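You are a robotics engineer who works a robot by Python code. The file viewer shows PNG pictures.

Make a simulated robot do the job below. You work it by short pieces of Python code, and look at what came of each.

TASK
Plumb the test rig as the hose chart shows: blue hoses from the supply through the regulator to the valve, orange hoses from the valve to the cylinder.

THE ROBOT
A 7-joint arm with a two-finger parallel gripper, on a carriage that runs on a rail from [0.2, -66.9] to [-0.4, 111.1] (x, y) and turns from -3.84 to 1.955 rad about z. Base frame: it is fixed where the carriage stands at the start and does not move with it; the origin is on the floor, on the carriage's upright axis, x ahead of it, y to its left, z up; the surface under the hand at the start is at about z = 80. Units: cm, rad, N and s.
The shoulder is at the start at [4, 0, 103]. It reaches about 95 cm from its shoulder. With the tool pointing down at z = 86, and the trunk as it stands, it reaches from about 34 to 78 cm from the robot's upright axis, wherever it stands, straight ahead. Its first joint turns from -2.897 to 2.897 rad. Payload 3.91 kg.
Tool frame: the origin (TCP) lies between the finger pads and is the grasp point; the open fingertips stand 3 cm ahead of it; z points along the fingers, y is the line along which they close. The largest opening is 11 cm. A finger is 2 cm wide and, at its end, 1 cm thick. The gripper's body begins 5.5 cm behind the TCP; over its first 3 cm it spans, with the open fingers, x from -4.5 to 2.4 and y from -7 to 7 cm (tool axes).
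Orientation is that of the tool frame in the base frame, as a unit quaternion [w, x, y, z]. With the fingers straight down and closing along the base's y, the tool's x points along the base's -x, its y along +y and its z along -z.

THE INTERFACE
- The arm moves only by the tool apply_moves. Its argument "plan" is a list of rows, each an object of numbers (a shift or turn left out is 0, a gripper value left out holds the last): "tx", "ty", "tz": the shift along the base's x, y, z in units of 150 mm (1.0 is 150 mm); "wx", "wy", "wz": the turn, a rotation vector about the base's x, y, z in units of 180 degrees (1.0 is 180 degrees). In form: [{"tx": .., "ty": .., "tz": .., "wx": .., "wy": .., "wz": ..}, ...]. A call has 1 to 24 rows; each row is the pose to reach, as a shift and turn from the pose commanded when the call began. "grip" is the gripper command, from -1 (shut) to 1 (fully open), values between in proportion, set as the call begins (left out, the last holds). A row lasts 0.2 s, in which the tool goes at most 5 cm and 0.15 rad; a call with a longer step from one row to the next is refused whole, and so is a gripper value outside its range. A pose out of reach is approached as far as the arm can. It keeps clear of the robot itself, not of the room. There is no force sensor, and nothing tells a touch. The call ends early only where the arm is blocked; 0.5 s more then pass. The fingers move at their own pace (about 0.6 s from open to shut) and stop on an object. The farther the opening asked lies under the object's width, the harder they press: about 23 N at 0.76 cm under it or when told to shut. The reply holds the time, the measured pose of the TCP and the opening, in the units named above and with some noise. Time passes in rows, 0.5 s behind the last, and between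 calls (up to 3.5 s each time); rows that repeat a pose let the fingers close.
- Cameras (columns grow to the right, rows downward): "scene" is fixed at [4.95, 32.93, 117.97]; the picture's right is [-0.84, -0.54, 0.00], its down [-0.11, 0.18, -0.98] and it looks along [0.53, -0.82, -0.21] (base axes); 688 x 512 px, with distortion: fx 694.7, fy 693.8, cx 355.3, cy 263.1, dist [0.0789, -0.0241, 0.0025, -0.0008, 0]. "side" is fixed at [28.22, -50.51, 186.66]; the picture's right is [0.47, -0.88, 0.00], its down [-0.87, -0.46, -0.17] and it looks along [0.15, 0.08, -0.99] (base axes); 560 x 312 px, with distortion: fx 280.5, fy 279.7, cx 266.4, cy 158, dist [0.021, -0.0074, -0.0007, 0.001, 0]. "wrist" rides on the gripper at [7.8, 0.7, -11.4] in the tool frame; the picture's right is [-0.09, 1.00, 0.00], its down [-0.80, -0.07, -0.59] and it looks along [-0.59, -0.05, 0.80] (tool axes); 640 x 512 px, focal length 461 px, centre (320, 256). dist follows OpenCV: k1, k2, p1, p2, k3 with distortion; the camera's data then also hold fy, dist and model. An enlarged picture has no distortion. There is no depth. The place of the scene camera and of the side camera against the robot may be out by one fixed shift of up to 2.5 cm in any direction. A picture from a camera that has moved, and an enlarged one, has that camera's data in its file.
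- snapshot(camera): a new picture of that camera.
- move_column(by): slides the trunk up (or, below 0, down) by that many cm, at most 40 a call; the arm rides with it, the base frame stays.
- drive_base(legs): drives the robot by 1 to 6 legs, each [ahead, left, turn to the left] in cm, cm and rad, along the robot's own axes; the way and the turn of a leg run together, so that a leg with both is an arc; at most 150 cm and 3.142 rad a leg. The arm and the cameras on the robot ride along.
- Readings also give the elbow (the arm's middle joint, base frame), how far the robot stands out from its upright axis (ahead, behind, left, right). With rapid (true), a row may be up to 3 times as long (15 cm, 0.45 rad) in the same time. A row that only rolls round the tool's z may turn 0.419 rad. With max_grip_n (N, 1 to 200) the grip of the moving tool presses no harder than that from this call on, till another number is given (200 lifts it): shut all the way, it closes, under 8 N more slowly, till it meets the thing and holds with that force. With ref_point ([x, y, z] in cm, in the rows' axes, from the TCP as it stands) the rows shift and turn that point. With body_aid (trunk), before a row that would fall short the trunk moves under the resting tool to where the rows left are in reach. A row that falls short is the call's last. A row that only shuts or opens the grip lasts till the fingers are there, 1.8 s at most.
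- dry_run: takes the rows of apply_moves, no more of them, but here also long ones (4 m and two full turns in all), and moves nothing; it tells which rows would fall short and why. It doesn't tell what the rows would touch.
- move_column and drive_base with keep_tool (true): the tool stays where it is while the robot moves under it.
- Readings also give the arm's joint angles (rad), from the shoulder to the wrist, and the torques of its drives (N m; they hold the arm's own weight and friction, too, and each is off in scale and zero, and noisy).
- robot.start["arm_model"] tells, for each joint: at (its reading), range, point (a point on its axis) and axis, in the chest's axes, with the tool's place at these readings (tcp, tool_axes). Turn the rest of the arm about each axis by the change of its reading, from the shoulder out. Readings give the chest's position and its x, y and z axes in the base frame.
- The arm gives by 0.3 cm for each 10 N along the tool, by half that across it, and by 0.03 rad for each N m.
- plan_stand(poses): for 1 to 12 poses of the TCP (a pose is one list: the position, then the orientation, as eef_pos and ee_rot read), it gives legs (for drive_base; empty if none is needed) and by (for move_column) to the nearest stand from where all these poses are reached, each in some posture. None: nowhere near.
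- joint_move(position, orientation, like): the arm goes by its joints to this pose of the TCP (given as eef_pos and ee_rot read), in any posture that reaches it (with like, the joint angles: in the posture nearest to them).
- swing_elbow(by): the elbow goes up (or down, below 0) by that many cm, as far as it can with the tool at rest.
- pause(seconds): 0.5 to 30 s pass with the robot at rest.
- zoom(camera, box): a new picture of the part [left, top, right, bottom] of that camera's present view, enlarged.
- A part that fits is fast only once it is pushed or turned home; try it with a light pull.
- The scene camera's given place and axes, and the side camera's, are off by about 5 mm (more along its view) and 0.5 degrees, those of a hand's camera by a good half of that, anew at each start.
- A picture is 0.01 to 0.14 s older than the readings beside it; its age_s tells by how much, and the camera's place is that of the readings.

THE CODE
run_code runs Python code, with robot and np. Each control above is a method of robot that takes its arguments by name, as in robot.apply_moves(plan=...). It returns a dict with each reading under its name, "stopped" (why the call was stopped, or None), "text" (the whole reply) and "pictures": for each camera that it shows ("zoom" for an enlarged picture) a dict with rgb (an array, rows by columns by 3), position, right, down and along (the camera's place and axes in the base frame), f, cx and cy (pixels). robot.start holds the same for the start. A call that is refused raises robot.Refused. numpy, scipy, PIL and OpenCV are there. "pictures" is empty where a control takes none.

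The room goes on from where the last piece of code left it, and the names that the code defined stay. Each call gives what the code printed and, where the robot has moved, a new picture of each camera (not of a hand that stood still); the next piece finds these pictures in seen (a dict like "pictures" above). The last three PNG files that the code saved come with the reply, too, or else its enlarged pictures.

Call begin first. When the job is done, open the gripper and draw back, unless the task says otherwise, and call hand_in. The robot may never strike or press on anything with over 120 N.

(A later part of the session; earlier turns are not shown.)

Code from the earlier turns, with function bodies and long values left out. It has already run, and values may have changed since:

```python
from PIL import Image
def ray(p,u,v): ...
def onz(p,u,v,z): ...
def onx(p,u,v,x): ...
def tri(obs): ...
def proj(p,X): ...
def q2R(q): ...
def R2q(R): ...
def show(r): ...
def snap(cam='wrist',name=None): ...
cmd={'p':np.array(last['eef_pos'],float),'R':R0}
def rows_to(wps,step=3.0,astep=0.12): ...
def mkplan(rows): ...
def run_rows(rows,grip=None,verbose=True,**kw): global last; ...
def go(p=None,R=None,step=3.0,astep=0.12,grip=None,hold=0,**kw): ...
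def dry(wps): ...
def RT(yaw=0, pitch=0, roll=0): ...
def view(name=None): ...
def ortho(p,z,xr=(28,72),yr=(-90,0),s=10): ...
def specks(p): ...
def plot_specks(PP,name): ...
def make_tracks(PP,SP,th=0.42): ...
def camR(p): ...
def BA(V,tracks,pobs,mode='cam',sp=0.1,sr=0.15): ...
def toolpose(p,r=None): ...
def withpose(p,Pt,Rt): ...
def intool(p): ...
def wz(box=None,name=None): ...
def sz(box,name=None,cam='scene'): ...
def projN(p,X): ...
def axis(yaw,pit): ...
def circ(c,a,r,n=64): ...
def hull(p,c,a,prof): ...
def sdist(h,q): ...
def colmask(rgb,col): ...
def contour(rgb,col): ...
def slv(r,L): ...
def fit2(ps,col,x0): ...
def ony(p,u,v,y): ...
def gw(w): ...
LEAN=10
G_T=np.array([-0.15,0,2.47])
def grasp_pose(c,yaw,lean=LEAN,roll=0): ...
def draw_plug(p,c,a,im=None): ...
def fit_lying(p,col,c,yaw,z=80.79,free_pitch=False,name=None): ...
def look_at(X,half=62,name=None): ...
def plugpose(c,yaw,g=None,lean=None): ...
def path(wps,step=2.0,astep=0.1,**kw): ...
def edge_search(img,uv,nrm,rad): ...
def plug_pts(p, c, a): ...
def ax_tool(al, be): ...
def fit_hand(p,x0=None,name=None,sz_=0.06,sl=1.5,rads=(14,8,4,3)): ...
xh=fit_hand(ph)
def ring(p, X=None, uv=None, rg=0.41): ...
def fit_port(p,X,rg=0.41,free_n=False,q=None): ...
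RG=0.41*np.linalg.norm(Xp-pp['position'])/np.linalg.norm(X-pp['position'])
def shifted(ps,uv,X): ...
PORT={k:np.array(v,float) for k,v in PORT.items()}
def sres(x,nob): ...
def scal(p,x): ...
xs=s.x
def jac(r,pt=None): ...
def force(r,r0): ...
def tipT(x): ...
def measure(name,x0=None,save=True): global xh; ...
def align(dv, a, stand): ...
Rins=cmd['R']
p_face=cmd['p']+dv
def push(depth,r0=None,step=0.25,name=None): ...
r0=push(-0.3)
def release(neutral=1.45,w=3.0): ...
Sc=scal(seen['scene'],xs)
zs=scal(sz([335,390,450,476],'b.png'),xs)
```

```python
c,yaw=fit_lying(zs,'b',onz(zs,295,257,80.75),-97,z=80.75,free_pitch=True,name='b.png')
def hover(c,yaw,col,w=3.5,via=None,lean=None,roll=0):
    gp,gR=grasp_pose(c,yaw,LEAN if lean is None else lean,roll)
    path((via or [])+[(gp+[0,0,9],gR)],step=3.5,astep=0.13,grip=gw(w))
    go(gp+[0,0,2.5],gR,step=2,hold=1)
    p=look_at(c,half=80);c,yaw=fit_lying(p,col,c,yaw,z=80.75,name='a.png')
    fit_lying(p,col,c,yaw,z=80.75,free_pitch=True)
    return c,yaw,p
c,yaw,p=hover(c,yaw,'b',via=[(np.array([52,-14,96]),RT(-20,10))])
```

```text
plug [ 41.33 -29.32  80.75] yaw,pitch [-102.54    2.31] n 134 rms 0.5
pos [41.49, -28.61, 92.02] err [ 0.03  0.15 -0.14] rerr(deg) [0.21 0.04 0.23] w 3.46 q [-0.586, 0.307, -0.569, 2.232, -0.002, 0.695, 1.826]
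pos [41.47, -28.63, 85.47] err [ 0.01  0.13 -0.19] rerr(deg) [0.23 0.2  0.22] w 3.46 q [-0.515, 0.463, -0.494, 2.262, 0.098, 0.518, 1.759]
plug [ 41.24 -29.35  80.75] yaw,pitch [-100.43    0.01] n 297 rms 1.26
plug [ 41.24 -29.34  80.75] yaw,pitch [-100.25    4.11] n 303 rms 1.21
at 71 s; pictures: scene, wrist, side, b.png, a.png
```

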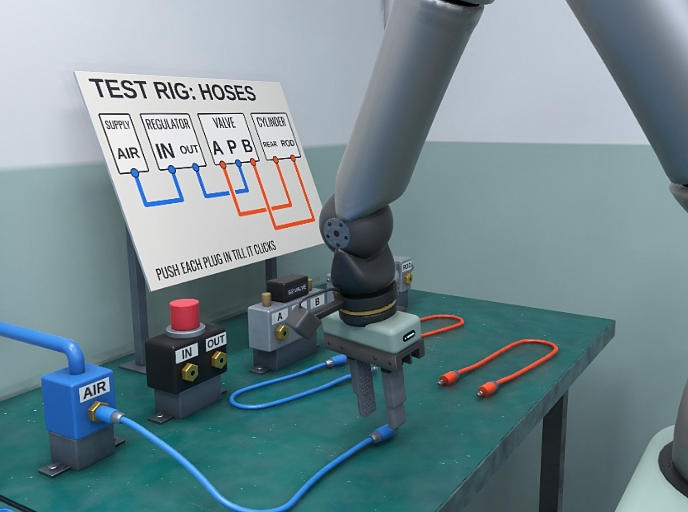

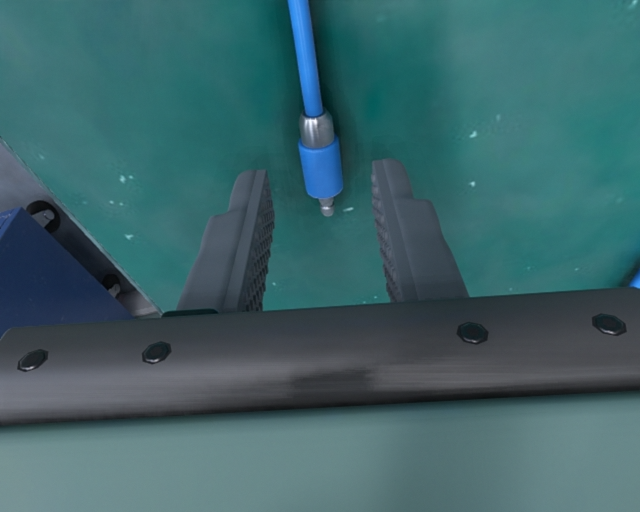

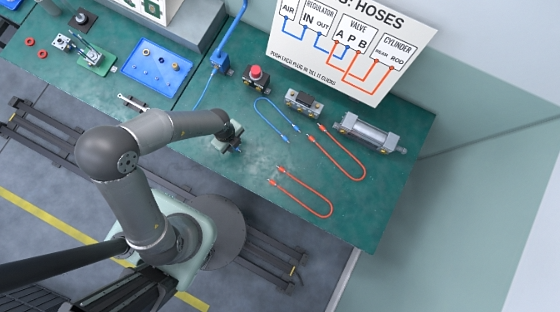

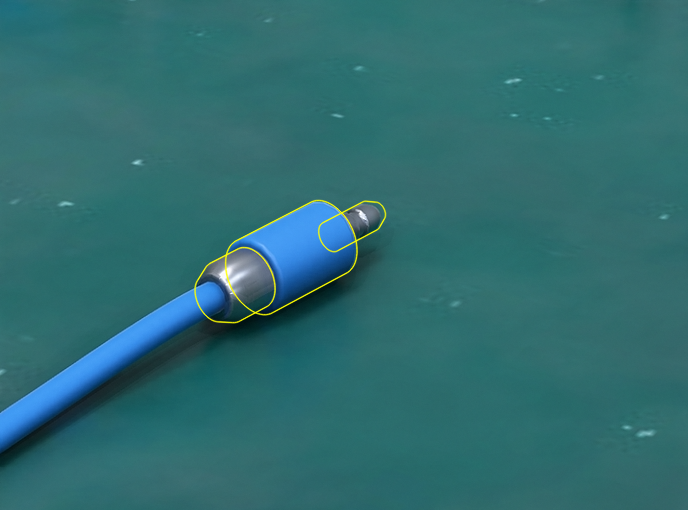

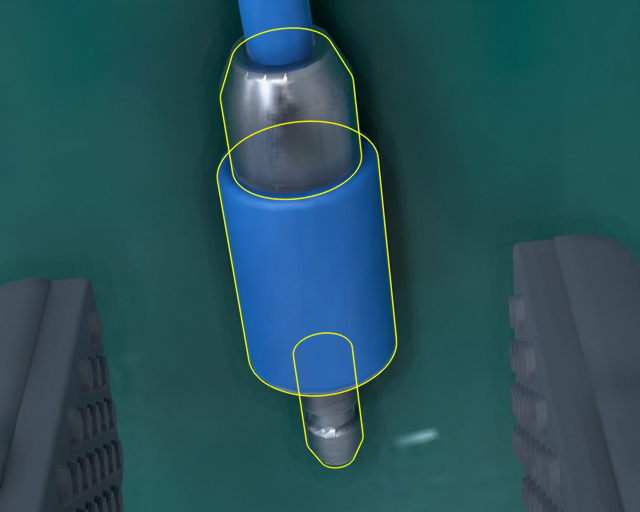

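```python
def take(c,yaw,p,lean=None,roll=0):
    global xh
    gp,gR=grasp_pose(c,yaw,LEAN if lean is None else lean,roll)
    d=gp-p['Pt'];d[2]=(d[2]+(gp-cmd['p'])[2])/2;print('shift',d)
    tg=cmd['p']+d
    path([(tg+[0,0,1.2],gR)],step=1.5,verbose=False)
    go(tg,gR,step=0.6,hold=1)
    r=go(grip=-1,hold=3)
    xh=fit_hand(wz([245,130,405,258]),name='a.png')
    return r
r=take(c,yaw,p)
assert 1.2<r['width']<1.5
path([(cmd['p']+[0,0,4],cmd['R']),plugpose([44,-29,87],-78),plugpose([50,-26,87.5],-38),plugpose([56,-22,86.5],-5),plugpose([59,-21.65,86],0)])
go(hold=1,verbose=False)
dv,a,pp,Xm=measure('IN')
```

```text
shift [-0.07 -0.2  -2.46]
pos [41.3, -28.96, 83.05] err [-0.09 -0.01 -0.15] rerr(deg) [ 0.06  0.02 -0.4 ] w 3.46 q [-0.475, 0.518, -0.454, 2.272, 0.122, 0.445, 1.714]
pos [41.3, -28.94, 83.04] err [-0.09  0.01 -0.16] rerr(deg) [ 0.31 -0.04  0.01] w 1.39 q [-0.473, 0.517, -0.45, 2.274, 0.122, 0.44, 1.709]
in hand c [-0.03 -0.    2.41] lean,side [8.96 0.16] tip [-2.5   0.01  2.8 ] med px 0.5
pos [58.3, -21.62, 88.26] err [-0.12  0.03 -0.15] rerr(deg) [ 0.01  0.02 -0.11] w 1.39 q [-0.08, 0.586, 0.066, 1.822, -0.112, 0.564, 0.222]
in hand c [-0.03 -0.    2.4 ] lean,side [ 8.91 -0.2 ] tip [-2.5  -0.01  2.79] med px 0.5
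port size [ 63.77 -21.7   86.1 ] onz [ 63.89 -21.71  86.  ] onx [ 63.75 -21.7   86.12] e 0.0054
tip [ 61.28 -21.57  86.03] port-tip [ 2.51 -0.14  0.04] axis yaw,pitch [-0.26  1.09]
at 79 s; pictures: scene, wrist, side, a.png, b.png
```

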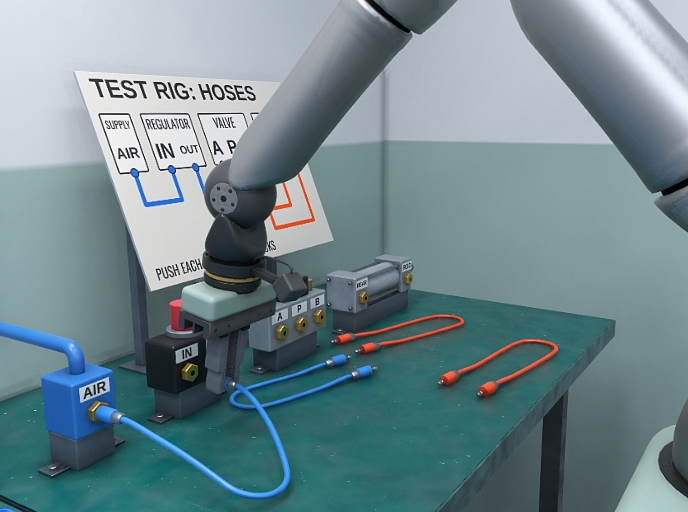

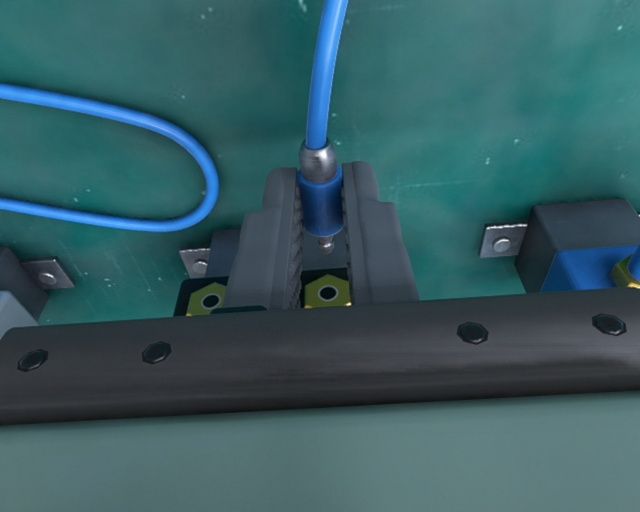

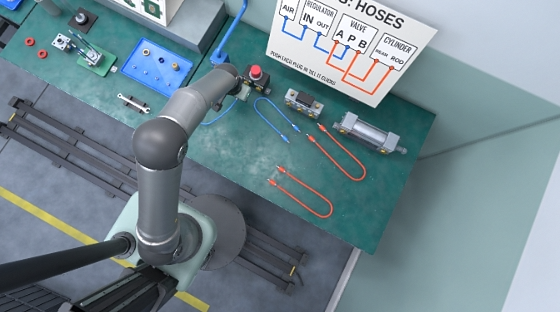

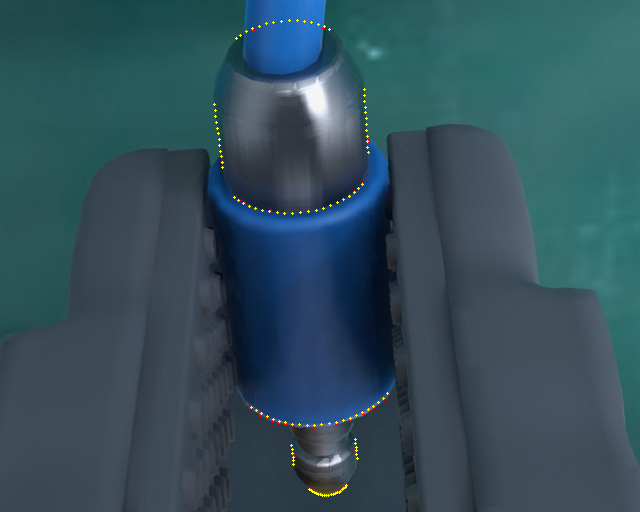

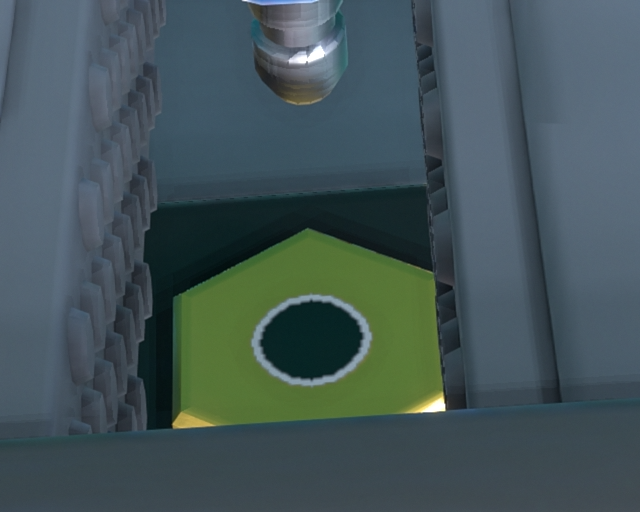

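```python
go(*align(dv,a,1.0),step=0.6,hold=1)
dv,a,pp,Xm=measure('IN',save=False)
assert np.abs(dv[1:]).max()<0.2
Rins=cmd['R'];p_face=cmd['p']+dv
r0=push(-0.3)
r=push(0.15,r0);wz([274,200,381,286],'a.png')
r=push(0.55,r0);wz([274,200,381,286],'b.png')
sz([140,280,275,400],'c.png');
```

```text
pos [60.03, -21.51, 88.38] err [ 0.05  0.29 -0.13] rerr(deg) [-0.14 -0.15  0.08] w 1.39 q [-0.072, 0.623, 0.073, 1.745, -0.108, 0.621, 0.204]
in hand c [-0.03  0.    2.4 ] lean,side [ 8.94 -0.19] tip [-2.5  -0.01  2.79] med px 0.5
port size [ 63.83 -21.67  85.99] onz [ 63.83 -21.67  86.  ] onx [ 63.75 -21.67  86.07] e 0.0055
tip [ 62.94 -21.55  86.  ] port-tip [ 0.87 -0.12  0.01] axis yaw,pitch [0.11 0.1 ]
depth cmd -0.3 meas [-0.34  0.21  0.01] F None w 1.39 [0.31, -20.49, 0.05, -6.79, -0.19, -0.15, -0.01]
depth cmd 0.15 meas [ 0.04  0.06 -0.12] F [ 0.07  0.19 -0.46] w 1.39 [0.24, -20.14, 0.13, -6.9, -0.1, -0.07, 0.01]
depth cmd 0.55 meas [ 0.53  0.26 -0.14] F [ 2.61 -1.33  1.06] w 1.39 [2.16, -21.42, -0.06, -8.45, -0.27, -0.63, -0.02]
at 82 s; pictures: scene, wrist, side, a.png, b.png, c.png
```

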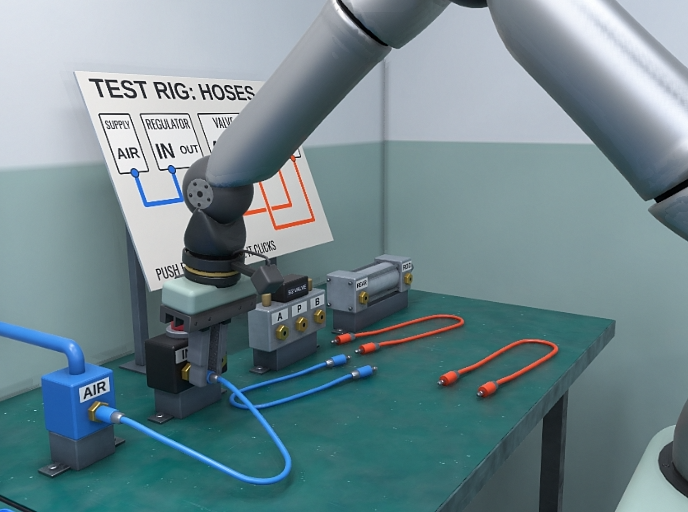

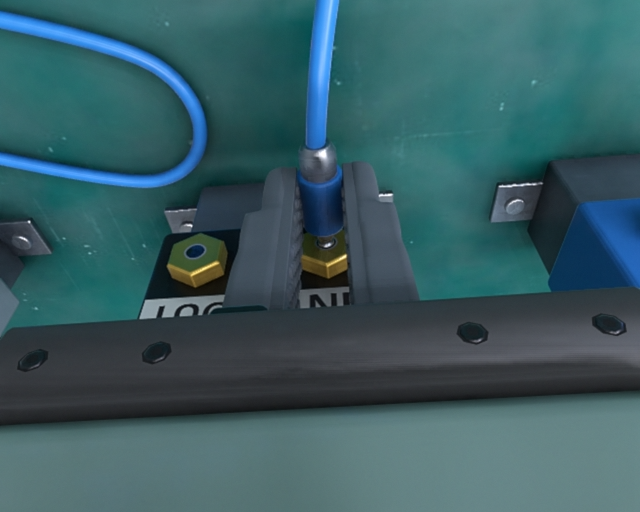

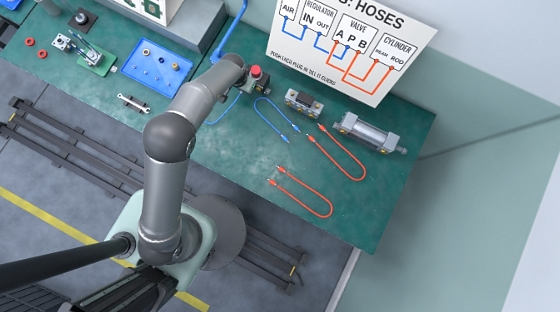

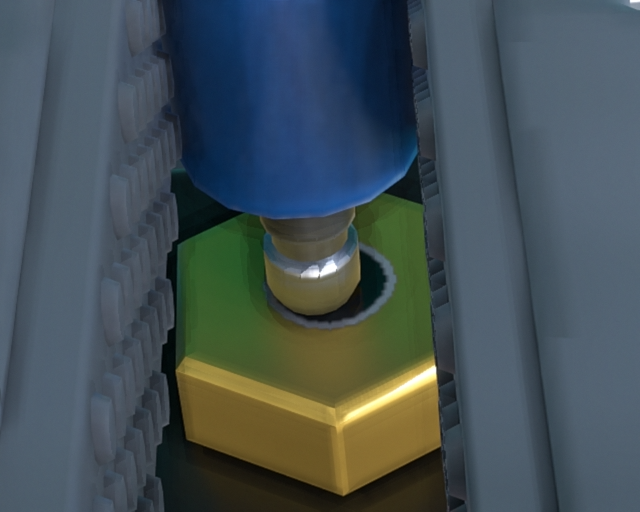

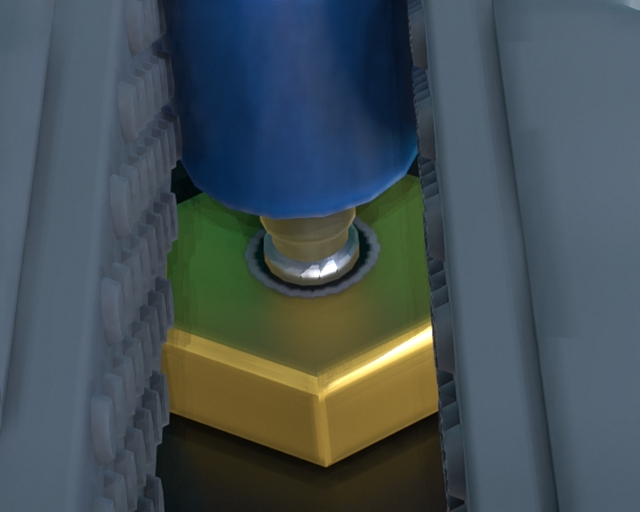

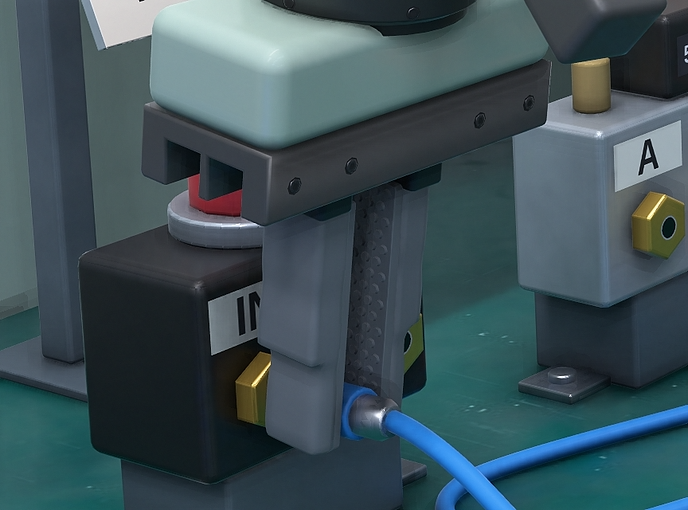

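```python
p_face[1]+=0.08
def home(r0,top=2.1):
    rs=[]
    for d in (1.0,1.4,1.75,top):
        r=push(d,r0);F=force(r,r0);rs.append(r)
        if np.linalg.norm(F)>28: print('high force, stop');return
    wz([274,200,381,286],'a.png')
    r=push(1.45,r0);F=force(r,r0)
    n=1.45-F[0]/28.;print('neutral',n)
    r=push(round(n-0.3,2),r0);wz([274,200,381,286],'b.png')
    return n
n=home(r0)
```

```text
depth cmd 1.0 meas [ 0.85  0.13 -0.13] F [ 3.48 -0.49 -1.  ] w 1.39 [0.96, -20.47, -0.38, -8.05, -0.27, -0.85, 0.01]
depth cmd 1.4 meas [ 0.98  0.25 -0.21] F [ 9.48 -0.46 -1.21] w 1.39 [1.77, -21.32, -0.36, -10.73, -0.36, -2.15, -0.05]
depth cmd 1.75 meas [ 1.24  0.13 -0.09] F [10.2  -1.16 -1.17] w 1.39 [2.03, -21.4, -0.97, -11.14, -0.48, -2.23, -0.05]
depth cmd 2.1 meas [ 1.39  0.17 -0.19] F [12.97  0.13  0.  ] w 1.39 [1.2, -22.67, -0.61, -12.59, -0.44, -3.02, -0.05]
depth cmd 1.45 meas [ 1.36  0.17 -0.21] F [-3.64  0.2   4.26] w 1.39 [-0.22, -22.32, 0.24, -6.74, -0.05, 0.56, 0.03]
neutral 1.5801511349169308
depth cmd 1.28 meas [ 1.35  0.17 -0.22] F [-4.72 -0.5   3.61] w 1.39 [0.85, -21.8, 0.57, -5.85, -0.04, 0.78, -0.06]
at 86 s; pictures: scene, wrist, side, a.png, b.png
```

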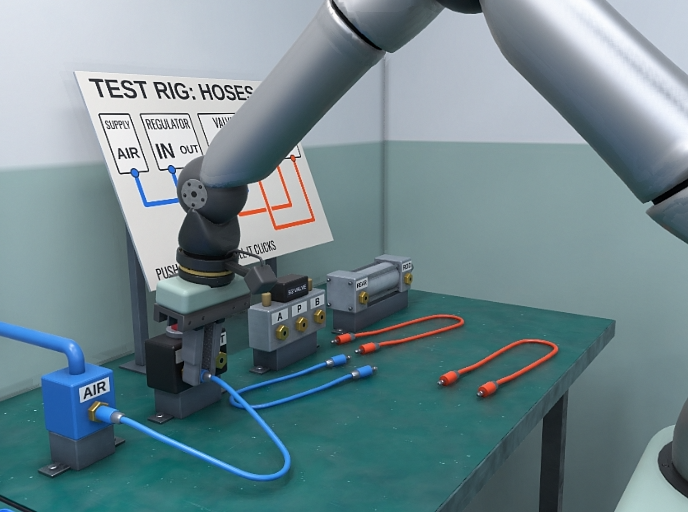

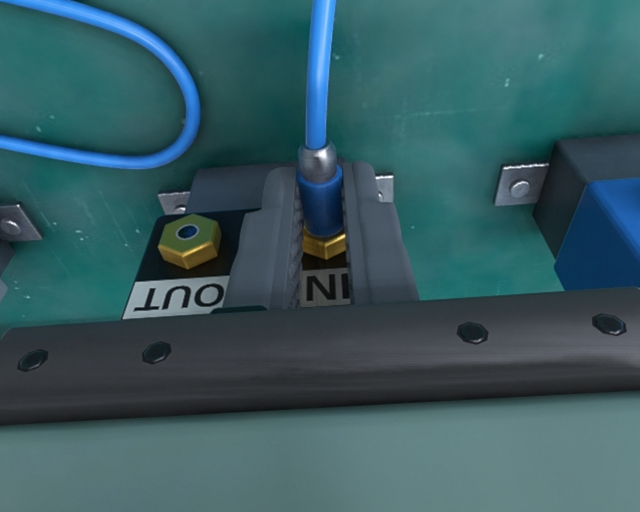

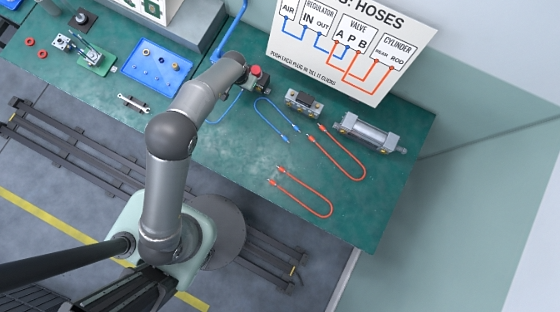

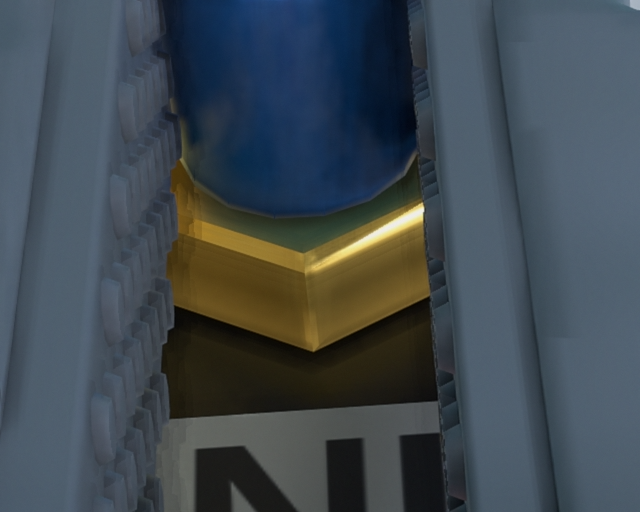

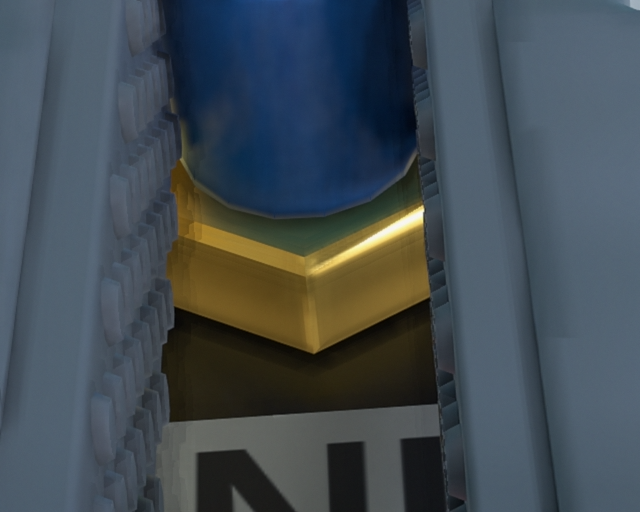

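```python
r=push(1.1,r0);wz([274,200,381,286],'b.png')
release(1.55)
zb=scal(sz([150,200,330,380],'a.png'),xs);pb=wz()
```

```text
depth cmd 1.1 meas [ 1.34  0.17 -0.23] F [-7.73 -0.44  3.97] w 1.39 [0.15, -21.44, 0.34, -4.81, 0.02, 1.5, -0.03]
pos [58.38, -21.74, 95.37] err [-0.02  0.1  -0.15] rerr(deg) [-0.13 -0.15 -0.04] w 2.99 q [-0.063, 0.478, 0.086, 1.765, -0.089, 0.745, 0.19]
at 90 s; pictures: scene, wrist, side, b.png, a.png
```

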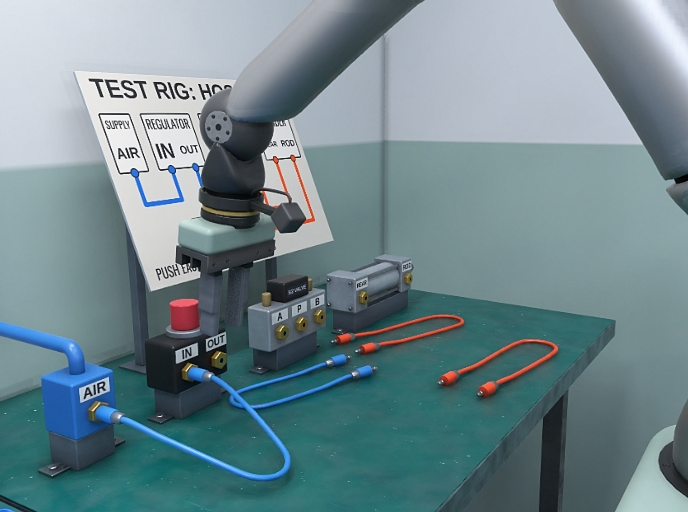

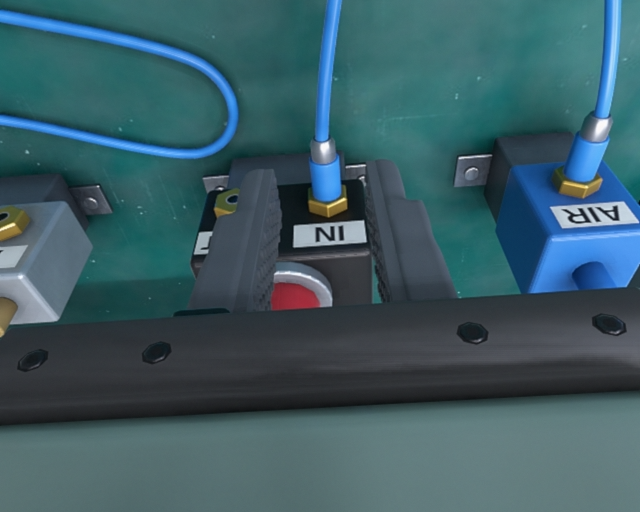

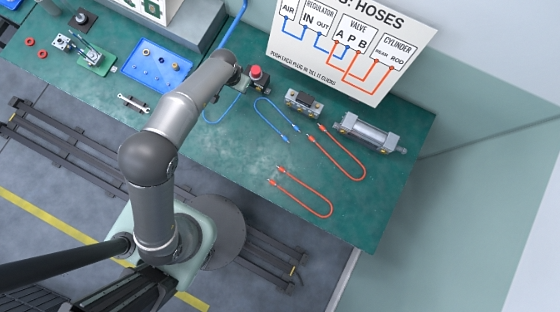

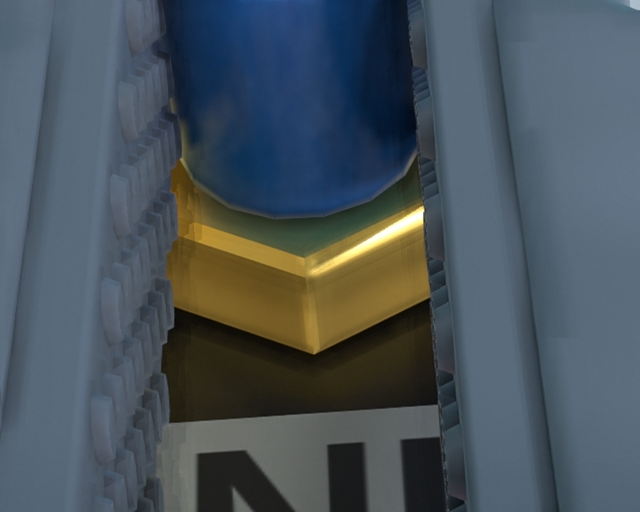

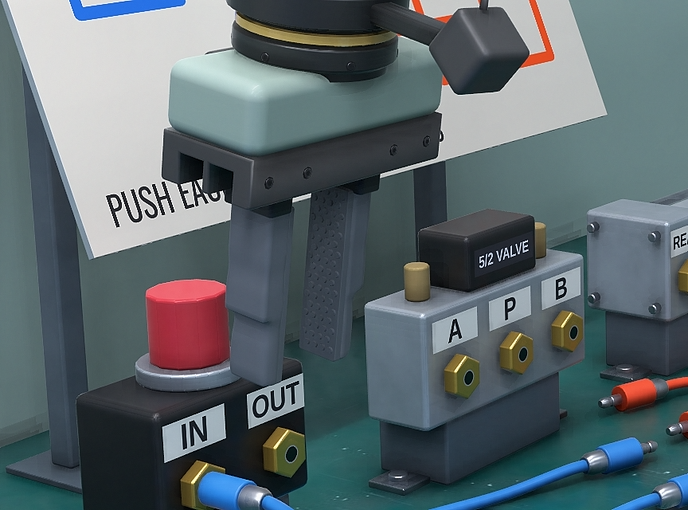

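```python
def cam_in_tool(p,Pt,Rt):
    q=dict(p);q['position']=Rt.inv().apply(p['position']-Pt)
    for k in('right','down','along'): q[k]=Rt.inv().apply(p[k])
    return q
zt=cam_in_tool(zb,pb['Pt'],pb['Rt'])
for uv in [(250,210),(438,158),(162,176)]: print(onz(zt,*uv,-5.5))
print('cam housing',[ony(zt,*uv,0.7) for uv in [(480,95),(528,50),(430,50),(480,8)]])
print('valve front top corners',onx(zb,428,320,64.55),onx(zb,582,258,64.55),'solenoid',onx(zb,466,240,65.3),onx(zb,533,218,65.3))
z=scal(sz([290,325,405,411],'b.png'),xs)
LY={}
for k,col,c,yaw in [('b2f','b',[59.1,-45.8],-108),('b2n','b',[53.4,-43.9],-108),('o2f','o',[63.6,-54.5],70),('o2n','o',[58,-52.8],70)]:
    LY[k]=fit_lying(z,col,c,yaw,z=80.75)
im=z['rgb'].copy()
for c,yaw in LY.values(): draw_plug(z,c,axis(yaw,0),im)
Image.fromarray(im).save('b.png')
```

```text
[ 2.23  5.32 -5.5 ]
[ 2.29 -5.6  -5.5 ]
[-2.47  5.22 -5.5 ]
cam housing [array([  8.76,   0.7 , -10.87]), array([ 10.66,   0.7 , -13.03]), array([  6.27,   0.7 , -11.98]), array([  8.36,   0.7 , -14.05])]
valve front top corners [ 64.55 -37.42  89.44] [ 64.55 -50.63  89.65] solenoid [ 65.3  -41.5   92.55] [ 65.3  -47.22  92.52]
plug [ 59.04 -46.    80.75] yaw,pitch [-108.32    0.  ] n 96 rms 0.94
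plug [ 53.36 -44.1   80.75] yaw,pitch [-108.54    0.  ] n 108 rms 1.03
plug [ 63.88 -54.65  80.75] yaw,pitch [73.6  0. ] n 110 rms 0.84
plug [ 58.16 -52.87  80.75] yaw,pitch [74.01  0.  ] n 115 rms 0.67
at 90 s; pictures: b.png
```

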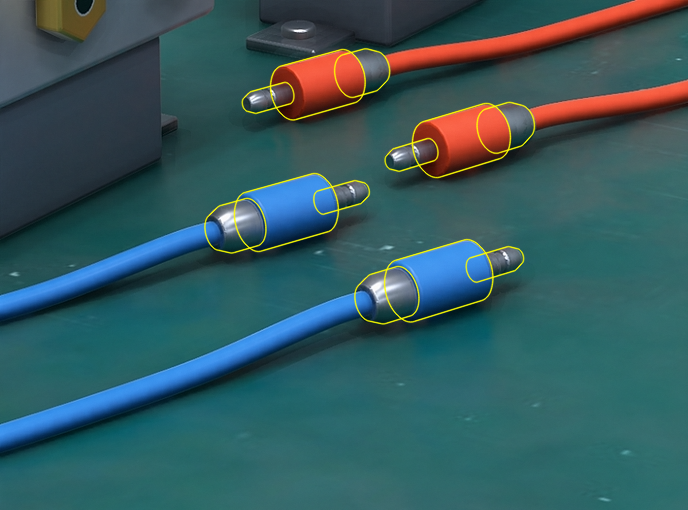

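```python
print('knob top',onx(zb,187,291,67.3),ony(zb,187,291,-24.15))
path([(np.array([50,-26,99.]),RT(10,5)),(np.array([46,-30,99.]),RT(75,0))],step=3,astep=0.13)
u,v=proj(scal(seen['scene'],xs),cmd['p']+[0,0,7])
zb2=scal(sz([u-100,v-90,u+100,v+90],'a.png'),xs);pb2=wz()
```

```text
knob top [ 67.3  -24.3   93.66] [ 67.14 -24.15  93.72]
pos [45.82, -29.92, 98.95] err [-0.18  0.08 -0.05] rerr(deg) [-0.16  0.02  0.21] w 2.99 q [0.286, 0.218, 0.281, 2.049, -0.082, 0.885, -1.272]
at 93 s; pictures: scene, wrist, side, a.png
```

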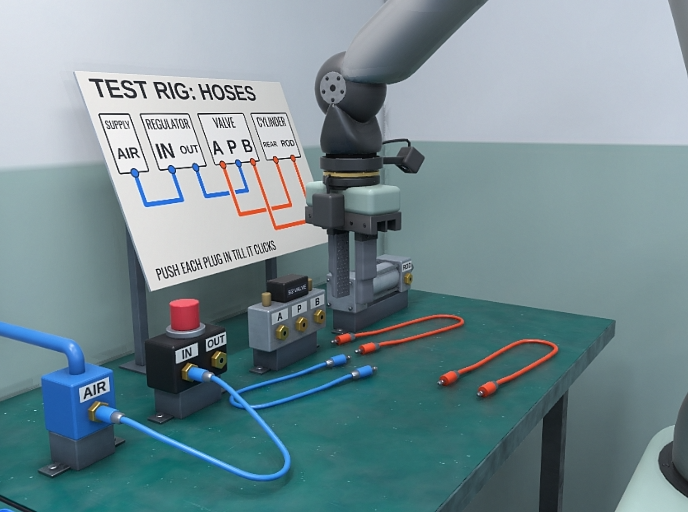

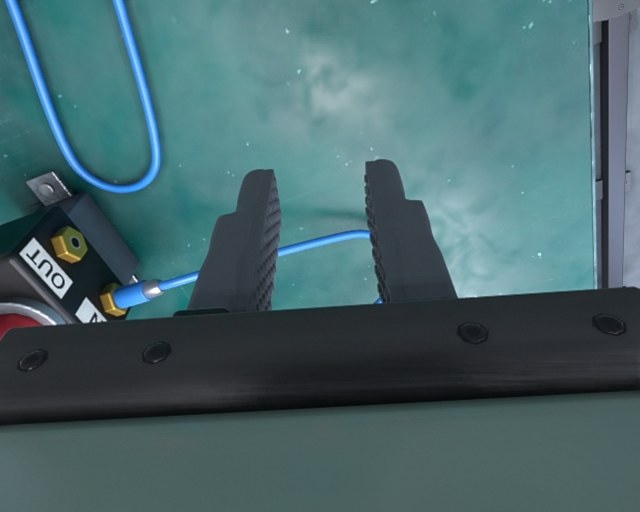

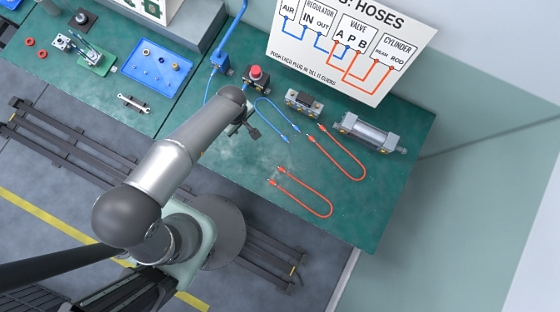

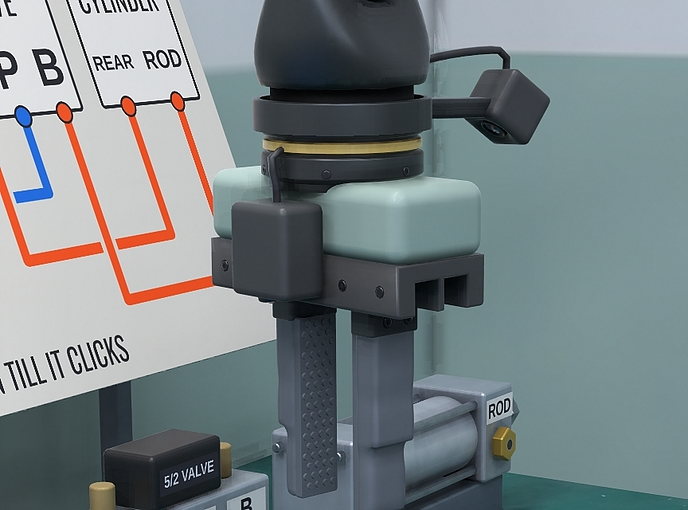

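```python
OB=dict(supply=[64.55,69.2,-10.8,-6.4,83,89.7],pipe=[66,75,-9.5,-7.7,89,94.5],reg=[64.55,69.8,-28.6,-19.7,83,89.7],knob=[65.4,68.9,-25.9,-22.4,89,93.75],
 valve=[64.55,68.8,-50.95,-37.2,83,89.7],vbase=[64.9,68.5,-49.2,-39,80,83],vfoot=[65.3,68,-51.5,-36.7,80,80.6],sol=[65.3,68.2,-47.4,-40.9,89,92.6],sil1=[65.8,67.2,-40,-38.6,89,91.8],sil2=[65.8,67.2,-49.7,-48.3,89,91.8],
 cyl=[64.55,70,-80,-59.2,83,89.7],cbase=[65,69.6,-79,-60,80,83],cfoot=[66,68.6,-60,-57.6,80,80.6])
for k,X in PORT.items(): OB['hex'+k]=[63.75,64.55,X[1]-1,X[1]+1,84.85,87.15]
def addplug(k): X=PORT[k];OB['plug'+k]=[60.4,63.75,X[1]-.75,X[1]+.75,85.25,86.75]
addplug('AIR');addplug('IN')
def boxpts(b,d=0.4):
    g=[np.linspace(b[2*i],b[2*i+1],max(2,int((b[2*i+1]-b[2*i])/d)+2)) for i in range(3)]
    return np.stack(np.meshgrid(*g,indexing='ij'),-1).reshape(-1,3)
def gparts(w):
    h=w/2
    return dict(fL=np.vstack([boxpts([-1,1,h,h+1,0,2.92]),boxpts([-1,1,h,h+1.6,-5.5,0.3])]),fR=np.vstack([boxpts([-1,1,-h-1,-h,0,2.92]),boxpts([-1,1,-h-1.6,-h,-5.5,0.3])]),
      body=boxpts([-2.4,2.4,-5.6,5.6,-10,-5.5]),box=boxpts([-4.5,-2.4,-1.6,1.6,-10,-5.5]),cam=boxpts([6.2,10.7,-1,2.4,-14.1,-10.4]),wrist=boxpts([-4.5,4.5,-4.5,4.5,-25,-10],1))
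def clear(p,R,w,n=4,skip=()):
    out=[]
    for g,P in gparts(w).items():
        X=R.apply(P)+p;out.append((round(float(X[:,2].min()-80),2),g,'table'))
        for k,b in OB.items():
            if k in skip: continue
            b=np.array(b);d=np.maximum(b[::2]-X,X-b[1::2]);dd=np.linalg.norm(np.maximum(d,0),axis=1)+np.minimum(d.max(1),0)
            out.append((round(float(dd.min()),2),g,k))
    return sorted(out)[:n]
c,yaw=LY['b2f']
for lean,roll,zt in [(10,0,2.47),(3,10,2.6),(0,10,2.6),(3,8,2.57),(0,8,2.55)]:
    R=RT(yaw,lean,roll);g=np.array([-0.2,0,zt]);print(lean,roll,clear(c-R.apply(g),R,2.4))
    R=RT(0,lean,roll);print('   OUT',clear(PORT['OUT']-[1.1,0,0]-R.apply(g),R,2.6,skip=['hexOUT']))
```

```text
10 0 [(-1.07, 'body', 'valve'), (-0.51, 'body', 'sol'), (-0.06, 'wrist', 'sol'), (0.1, 'fL', 'table')]
   OUT [(0.82, 'box', 'knob'), (1.03, 'fL', 'reg'), (1.03, 'fR', 'reg'), (1.72, 'fL', 'hexIN')]
3 10 [(-0.01, 'fR', 'table'), (0.58, 'fL', 'table'), (0.63, 'body', 'valve'), (1.38, 'body', 'sol')]
   OUT [(0.9, 'box', 'knob'), (1.08, 'fL', 'reg'), (1.08, 'fR', 'reg'), (1.21, 'body', 'knob')]
0 10 [(0.05, 'fR', 'table'), (0.64, 'fL', 'table'), (0.79, 'body', 'valve'), (1.54, 'body', 'sol')]
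   OUT [(0.77, 'box', 'knob'), (0.82, 'body', 'knob'), (1.1, 'fL', 'reg'), (1.1, 'fR', 'reg')]
3 8 [(0.04, 'fR', 'table'), (0.34, 'body', 'valve'), (0.51, 'fL', 'table'), (1.09, 'body', 'sol')]
   OUT [(0.7, 'box', 'knob'), (1.08, 'fL', 'reg'), (1.08, 'fR', 'reg'), (1.16, 'body', 'knob')]
0 8 [(0.08, 'fR', 'table'), (0.49, 'body', 'valve'), (0.55, 'fL', 'table'), (1.24, 'body', 'sol')]
   OUT [(0.53, 'box', 'knob'), (0.74, 'body', 'knob'), (1.1, 'fL', 'reg'), (1.1, 'fR', 'reg')]
at 93 s; pictures: none, as the robot has not moved
```

```python
G_STD=np.array([-0.2,0,2.47])
def hover(c,yaw,col,w=3.5,via=None,roll=0):
    gp,gR=grasp_pose(c,yaw,LEAN,roll);up=-gR.apply([0,0,1]) if roll else np.array([0,0,1.])
    for h in (9,6,4,2.5,0): print(h,clear(gp+up*h,gR,w,3))
    path((via or [])+[(gp+up*9,gR)],step=3.5,astep=0.13,grip=gw(w))
    go(gp+up*2.5,gR,step=2,hold=1)
    p=look_at(c,half=80);c,yaw=fit_lying(p,col,c,yaw,z=80.75,name='a.png')
    return c,yaw,p
def take(c,yaw,p,roll=0):
    global xh
    gp,gR=grasp_pose(c,yaw,LEAN,roll);up=-gR.apply([0,0,1]) if roll else np.array([0,0,1.])
    d=gp-p['Pt'];d[2]=(d[2]+(gp-cmd['p'])[2])/2;print('shift',d)
    tg=cmd['p']+d
    path([(tg+up*1.2,gR)],step=1.5,verbose=False)
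    go(tg,gR,step=0.6,hold=1)
    r=go(grip=-1,hold=3)
    xh=fit_hand(wz([245,130,405,258]),x0=np.r_[G_T,LEAN,0],name='a.png')
    return r
LEAN=2;G_T=np.array([-0.25,0,2.6])
c,yaw=LY['b2f']
dry([(np.array([48,-36,99.]),RT(-20,0)),(np.array([53,-44,96.]),RT(-108,2,10)),grasp_pose(c,yaw,2,10)])
c,yaw,p=hover(c,yaw,'b',w=2.5,via=[(np.array([48,-36,99.]),RT(-20,0)),(np.array([53,-44,96.]),RT(-108,2,10))],roll=10)
sz([250,230,420,400],'b.png');
```

```text
would fall short: row 2, 3 (row 2: joint 7 at its end (1 is at the shoulder); short by 1.4 cm and 0.663 rad; another posture of the arm reaches the last pose; with body_aid the robot looks for a place from which the rows are in reach)
9 [(4.33, 'fL', 'hexP'), (4.34, 'fL', 'valve'), (4.93, 'fL', 'sol')]
6 [(3.08, 'fL', 'hexP'), (3.72, 'fL', 'valve'), (3.73, 'body', 'sol')]
4 [(2.24, 'body', 'sol'), (2.62, 'fL', 'hexP'), (3.28, 'fL', 'hexB')]
2.5 [(1.8, 'body', 'sol'), (2.39, 'fL', 'hexP'), (2.46, 'fR', 'table')]
0 [(0.0, 'fR', 'table'), (0.61, 'fL', 'table'), (0.67, 'body', 'valve')]
pos [57.45, -44.53, 92.21] err [0.11 0.21 0.05] rerr(deg) [-0.02 -0.02  0.03] w 2.49 q [0.065, 0.564, -0.288, 1.758, 0.185, 0.674, 1.461]
pos [58.31, -45.14, 85.68] err [-0.03  0.17 -0.08] rerr(deg) [-0.04 -0.18  0.03] w 2.49 q [0.101, 0.688, -0.253, 1.749, 0.229, 0.555, 1.424]
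plug [ 59.01 -45.88  80.75] yaw,pitch [-108.49    0.01] n 312 rms 1.15
at 100 s; pictures: scene, wrist, side, a.png, b.png
```

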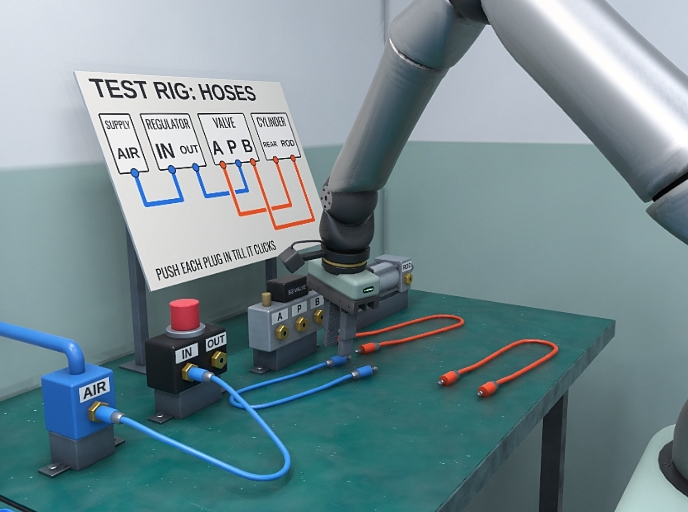

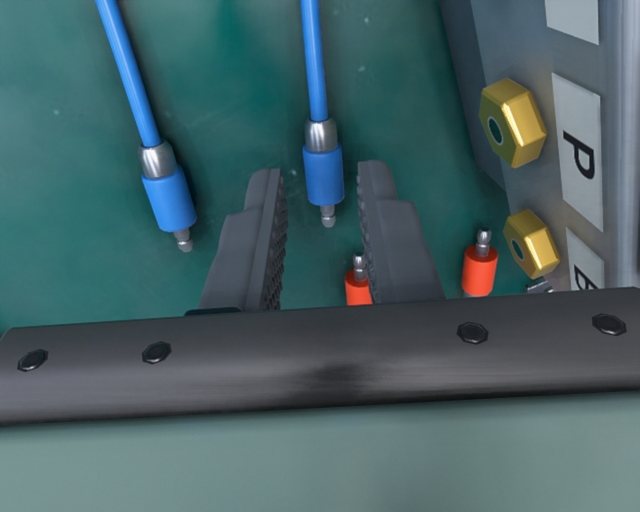

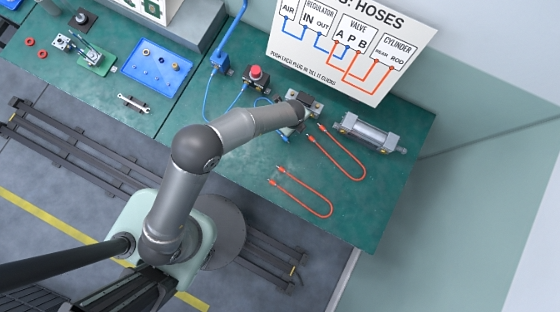

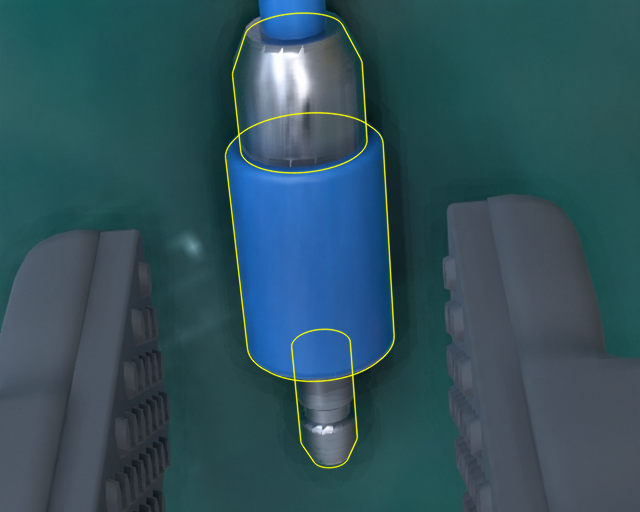

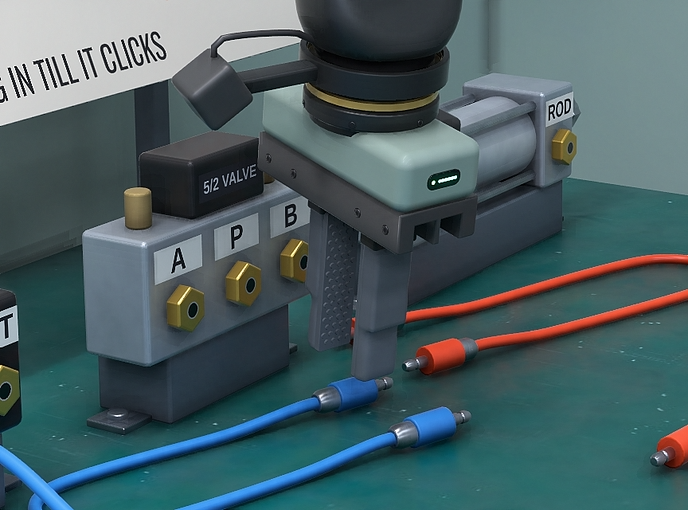

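```python
r=take(c,yaw,p,roll=10)
assert 1.15<r['width']<1.5
def plugpose(c,yaw,roll=0):
    R=RT(yaw,LEAN,roll);return np.array(c,float)-R.apply(G_T),R
def check(wps,w=1.4,skip=()):
    res=[clear(p,R,w,1,skip)[0] for p,R in rows_to(wps,1.5,0.1)];print('min clearance',sorted(res[1:])[:3]);return res
wps=[plugpose([58.6,-46,82.5],-108,10),plugpose([56,-46,85],-90,10),plugpose([54.5,-44.5,87],-50,10),plugpose([54,-39,87.5],-18,10)]
check(wps);path(wps)
xh=fit_hand(wz([245,130,405,258]),xh,name='b.png')
```

```text
shift [ 0.43 -0.32 -2.41]
pos [58.85, -45.44, 83.27] err [ 0.08  0.2  -0.08] rerr(deg) [-0.05 -0.17  0.29] w 2.45 q [0.115, 0.74, -0.239, 1.73, 0.243, 0.524, 1.412]
pos [58.76, -45.57, 83.35] err [-0.01  0.07 -0.  ] rerr(deg) [ 0.08 -0.12 -0.12] w 1.36 q [0.113, 0.742, -0.241, 1.73, 0.244, 0.522, 1.419]
in hand c [-0.24  0.01  2.53] lean,side [0.02 0.51] tip [-2.74  0.03  2.53] med px 0.5
min clearance [(1.85, 'fR', 'table'), (2.47, 'fR', 'table'), (3.1, 'fR', 'table')]
pos [53.49, -39.27, 89.96] err [-0.05  0.05 -0.09] rerr(deg) [ 0.19 -0.06  0.03] w 1.36 q [0.539, 0.55, 0.319, 1.862, 0.012, 0.707, 0.038]
in hand c [-0.24  0.    2.56] lean,side [ 0.61 -0.02] tip [-2.74  0.    2.59] med px 0.5
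at 107 s; pictures: scene, wrist, side, a.png, b.png
```

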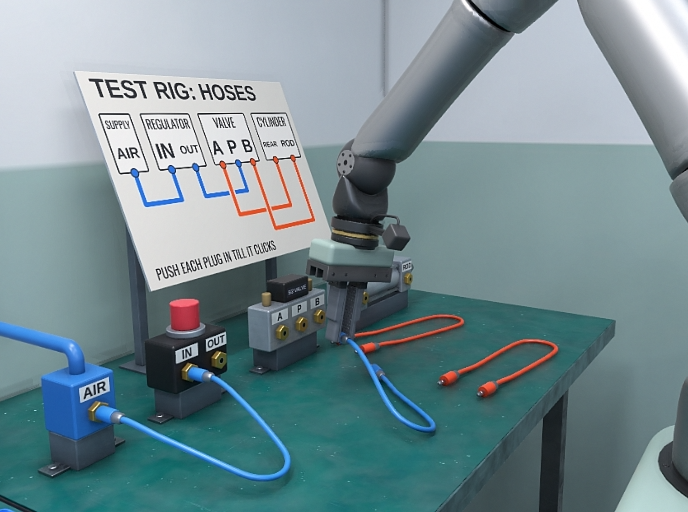

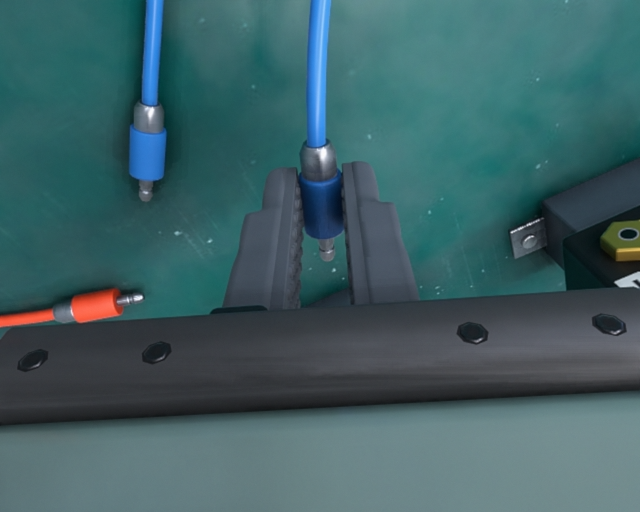

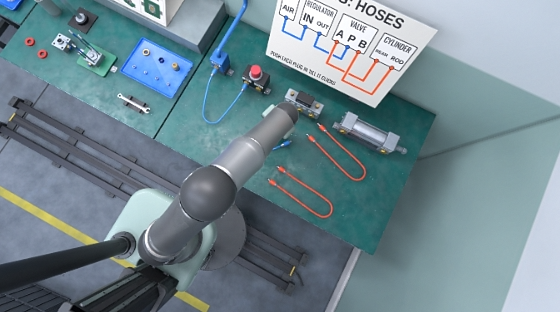

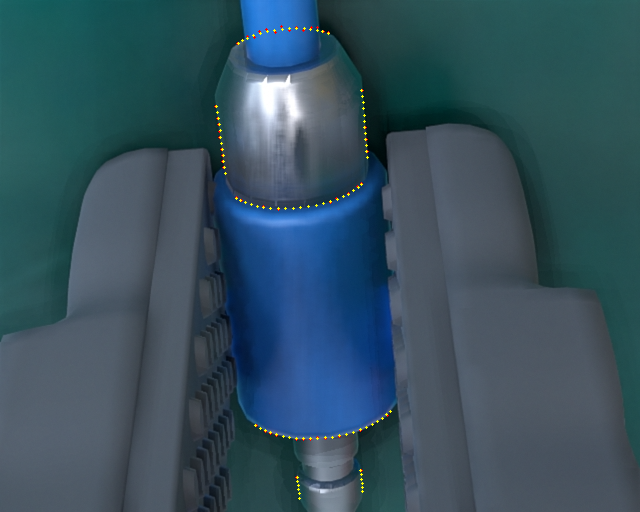

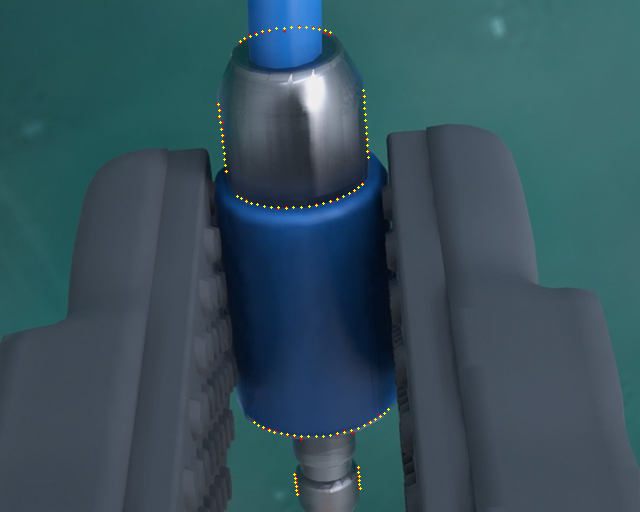

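```python
HB=[240,132,410,268]
xh=fit_hand(wz(HB),np.r_[G_T,LEAN,0]);fit_hand(wz(HB),xh,sz_=5,sl=50)
def tippose(tip,roll=0,yaw=0):
    R=RT(yaw,xh[3],roll);return np.array(tip,float)-R.apply(tipT(xh)),R
def measure(name,save=True):
    global xh
    ph=wz(HB);xh=fit_hand(ph,xh,name='a.png' if save else None,sz_=0.03)
    u,v=projN(ph,[PORT[name]])[0];k=(HB[2]-HB[0])/640;u=HB[0]+u*k;v=HB[1]+v*k
    pp=wz([round(u-53),round(v-55),round(u+54),round(v+31)],'b.png' if save else None)
    X,n,e=fit_port(pp,PORT[name],rg=RG);uv=projN(pp,[X])[0];Xz=onz(pp,*uv,86.0);Xx=onx(pp,*uv,PORT[name][0])
    tip=pp['Pt']+pp['Rt'].apply(tipT(xh));a=pp['Rt'].apply(ax_tool(*xh[3:]))
    print('port size',X,'onz',Xz,'onx',Xx,'e',round(e,4));Xm=(2*X+Xz+Xx)/4
    print('tip',tip,'port-tip',Xm-tip,'axis yaw,pitch',np.degrees([np.arctan2(a[1],a[0]),np.arcsin(a[2])]))
    print('face by cmd',cmd['p']+Xm-tip,'by world',PORT[name]-cmd['R'].apply(tipT(xh)))
    return Xm-tip,a,pp,Xm
print(clear(*tippose(PORT['OUT']+[1.45,0,0],10),2.6,skip=['hexOUT']))
wps=[plugpose([55,-31,87],-3,10),tippose(PORT['OUT']-[3,0,0],10)]
check(wps);path(wps)
go(*tippose(PORT['OUT']-[1.2,0,0],10),step=0.7,hold=1)
dv,a,pp,Xm=measure('OUT')
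```

```text
in hand c [-0.26 -0.    2.59] lean,side [0.61 0.02] tip [-2.76  0.    2.62] med px 0.5
in hand c [-0.27 -0.    2.61] lean,side [0.47 0.  ] tip [-2.77 -0.    2.63] med px 0.5
[(0.79, 'box', 'knob'), (0.89, 'body', 'knob'), (1.1, 'fL', 'reg'), (1.1, 'fR', 'reg')]
min clearance [(2.89, 'fL', 'plugIN'), (4.23, 'fL', 'plugIN'), (5.58, 'fL', 'plugIN')]
pos [57.87, -27.06, 88.49] err [-0.1   0.04 -0.06] rerr(deg) [ 0.1  -0.31 -0.09] w 1.36 q [0.321, 0.661, 0.375, 1.728, -0.068, 0.778, 0.03]
pos [59.84, -26.98, 88.43] err [ 0.07  0.12 -0.12] rerr(deg) [ 0.1  -0.31 -0.09] w 1.36 q [0.304, 0.7, 0.367, 1.655, -0.075, 0.812, 0.035]
in hand c [-0.26 -0.    2.59] lean,side [ 0.56 -0.11] tip [-2.76 -0.01  2.61] med px 0.5
port size [ 63.87 -26.76  86.04] onz [ 63.9  -26.76  86.  ] onx [ 63.75 -26.78  86.17] e 0.0054
tip [ 62.63 -26.56  85.92] port-tip [ 1.22 -0.2   0.14] axis yaw,pitch [-0.21  0.29]
face by cmd [ 60.98 -27.3   88.69] by world [ 60.96 -27.09  88.55]
at 110 s; pictures: scene, wrist, side, a.png, b.png
```

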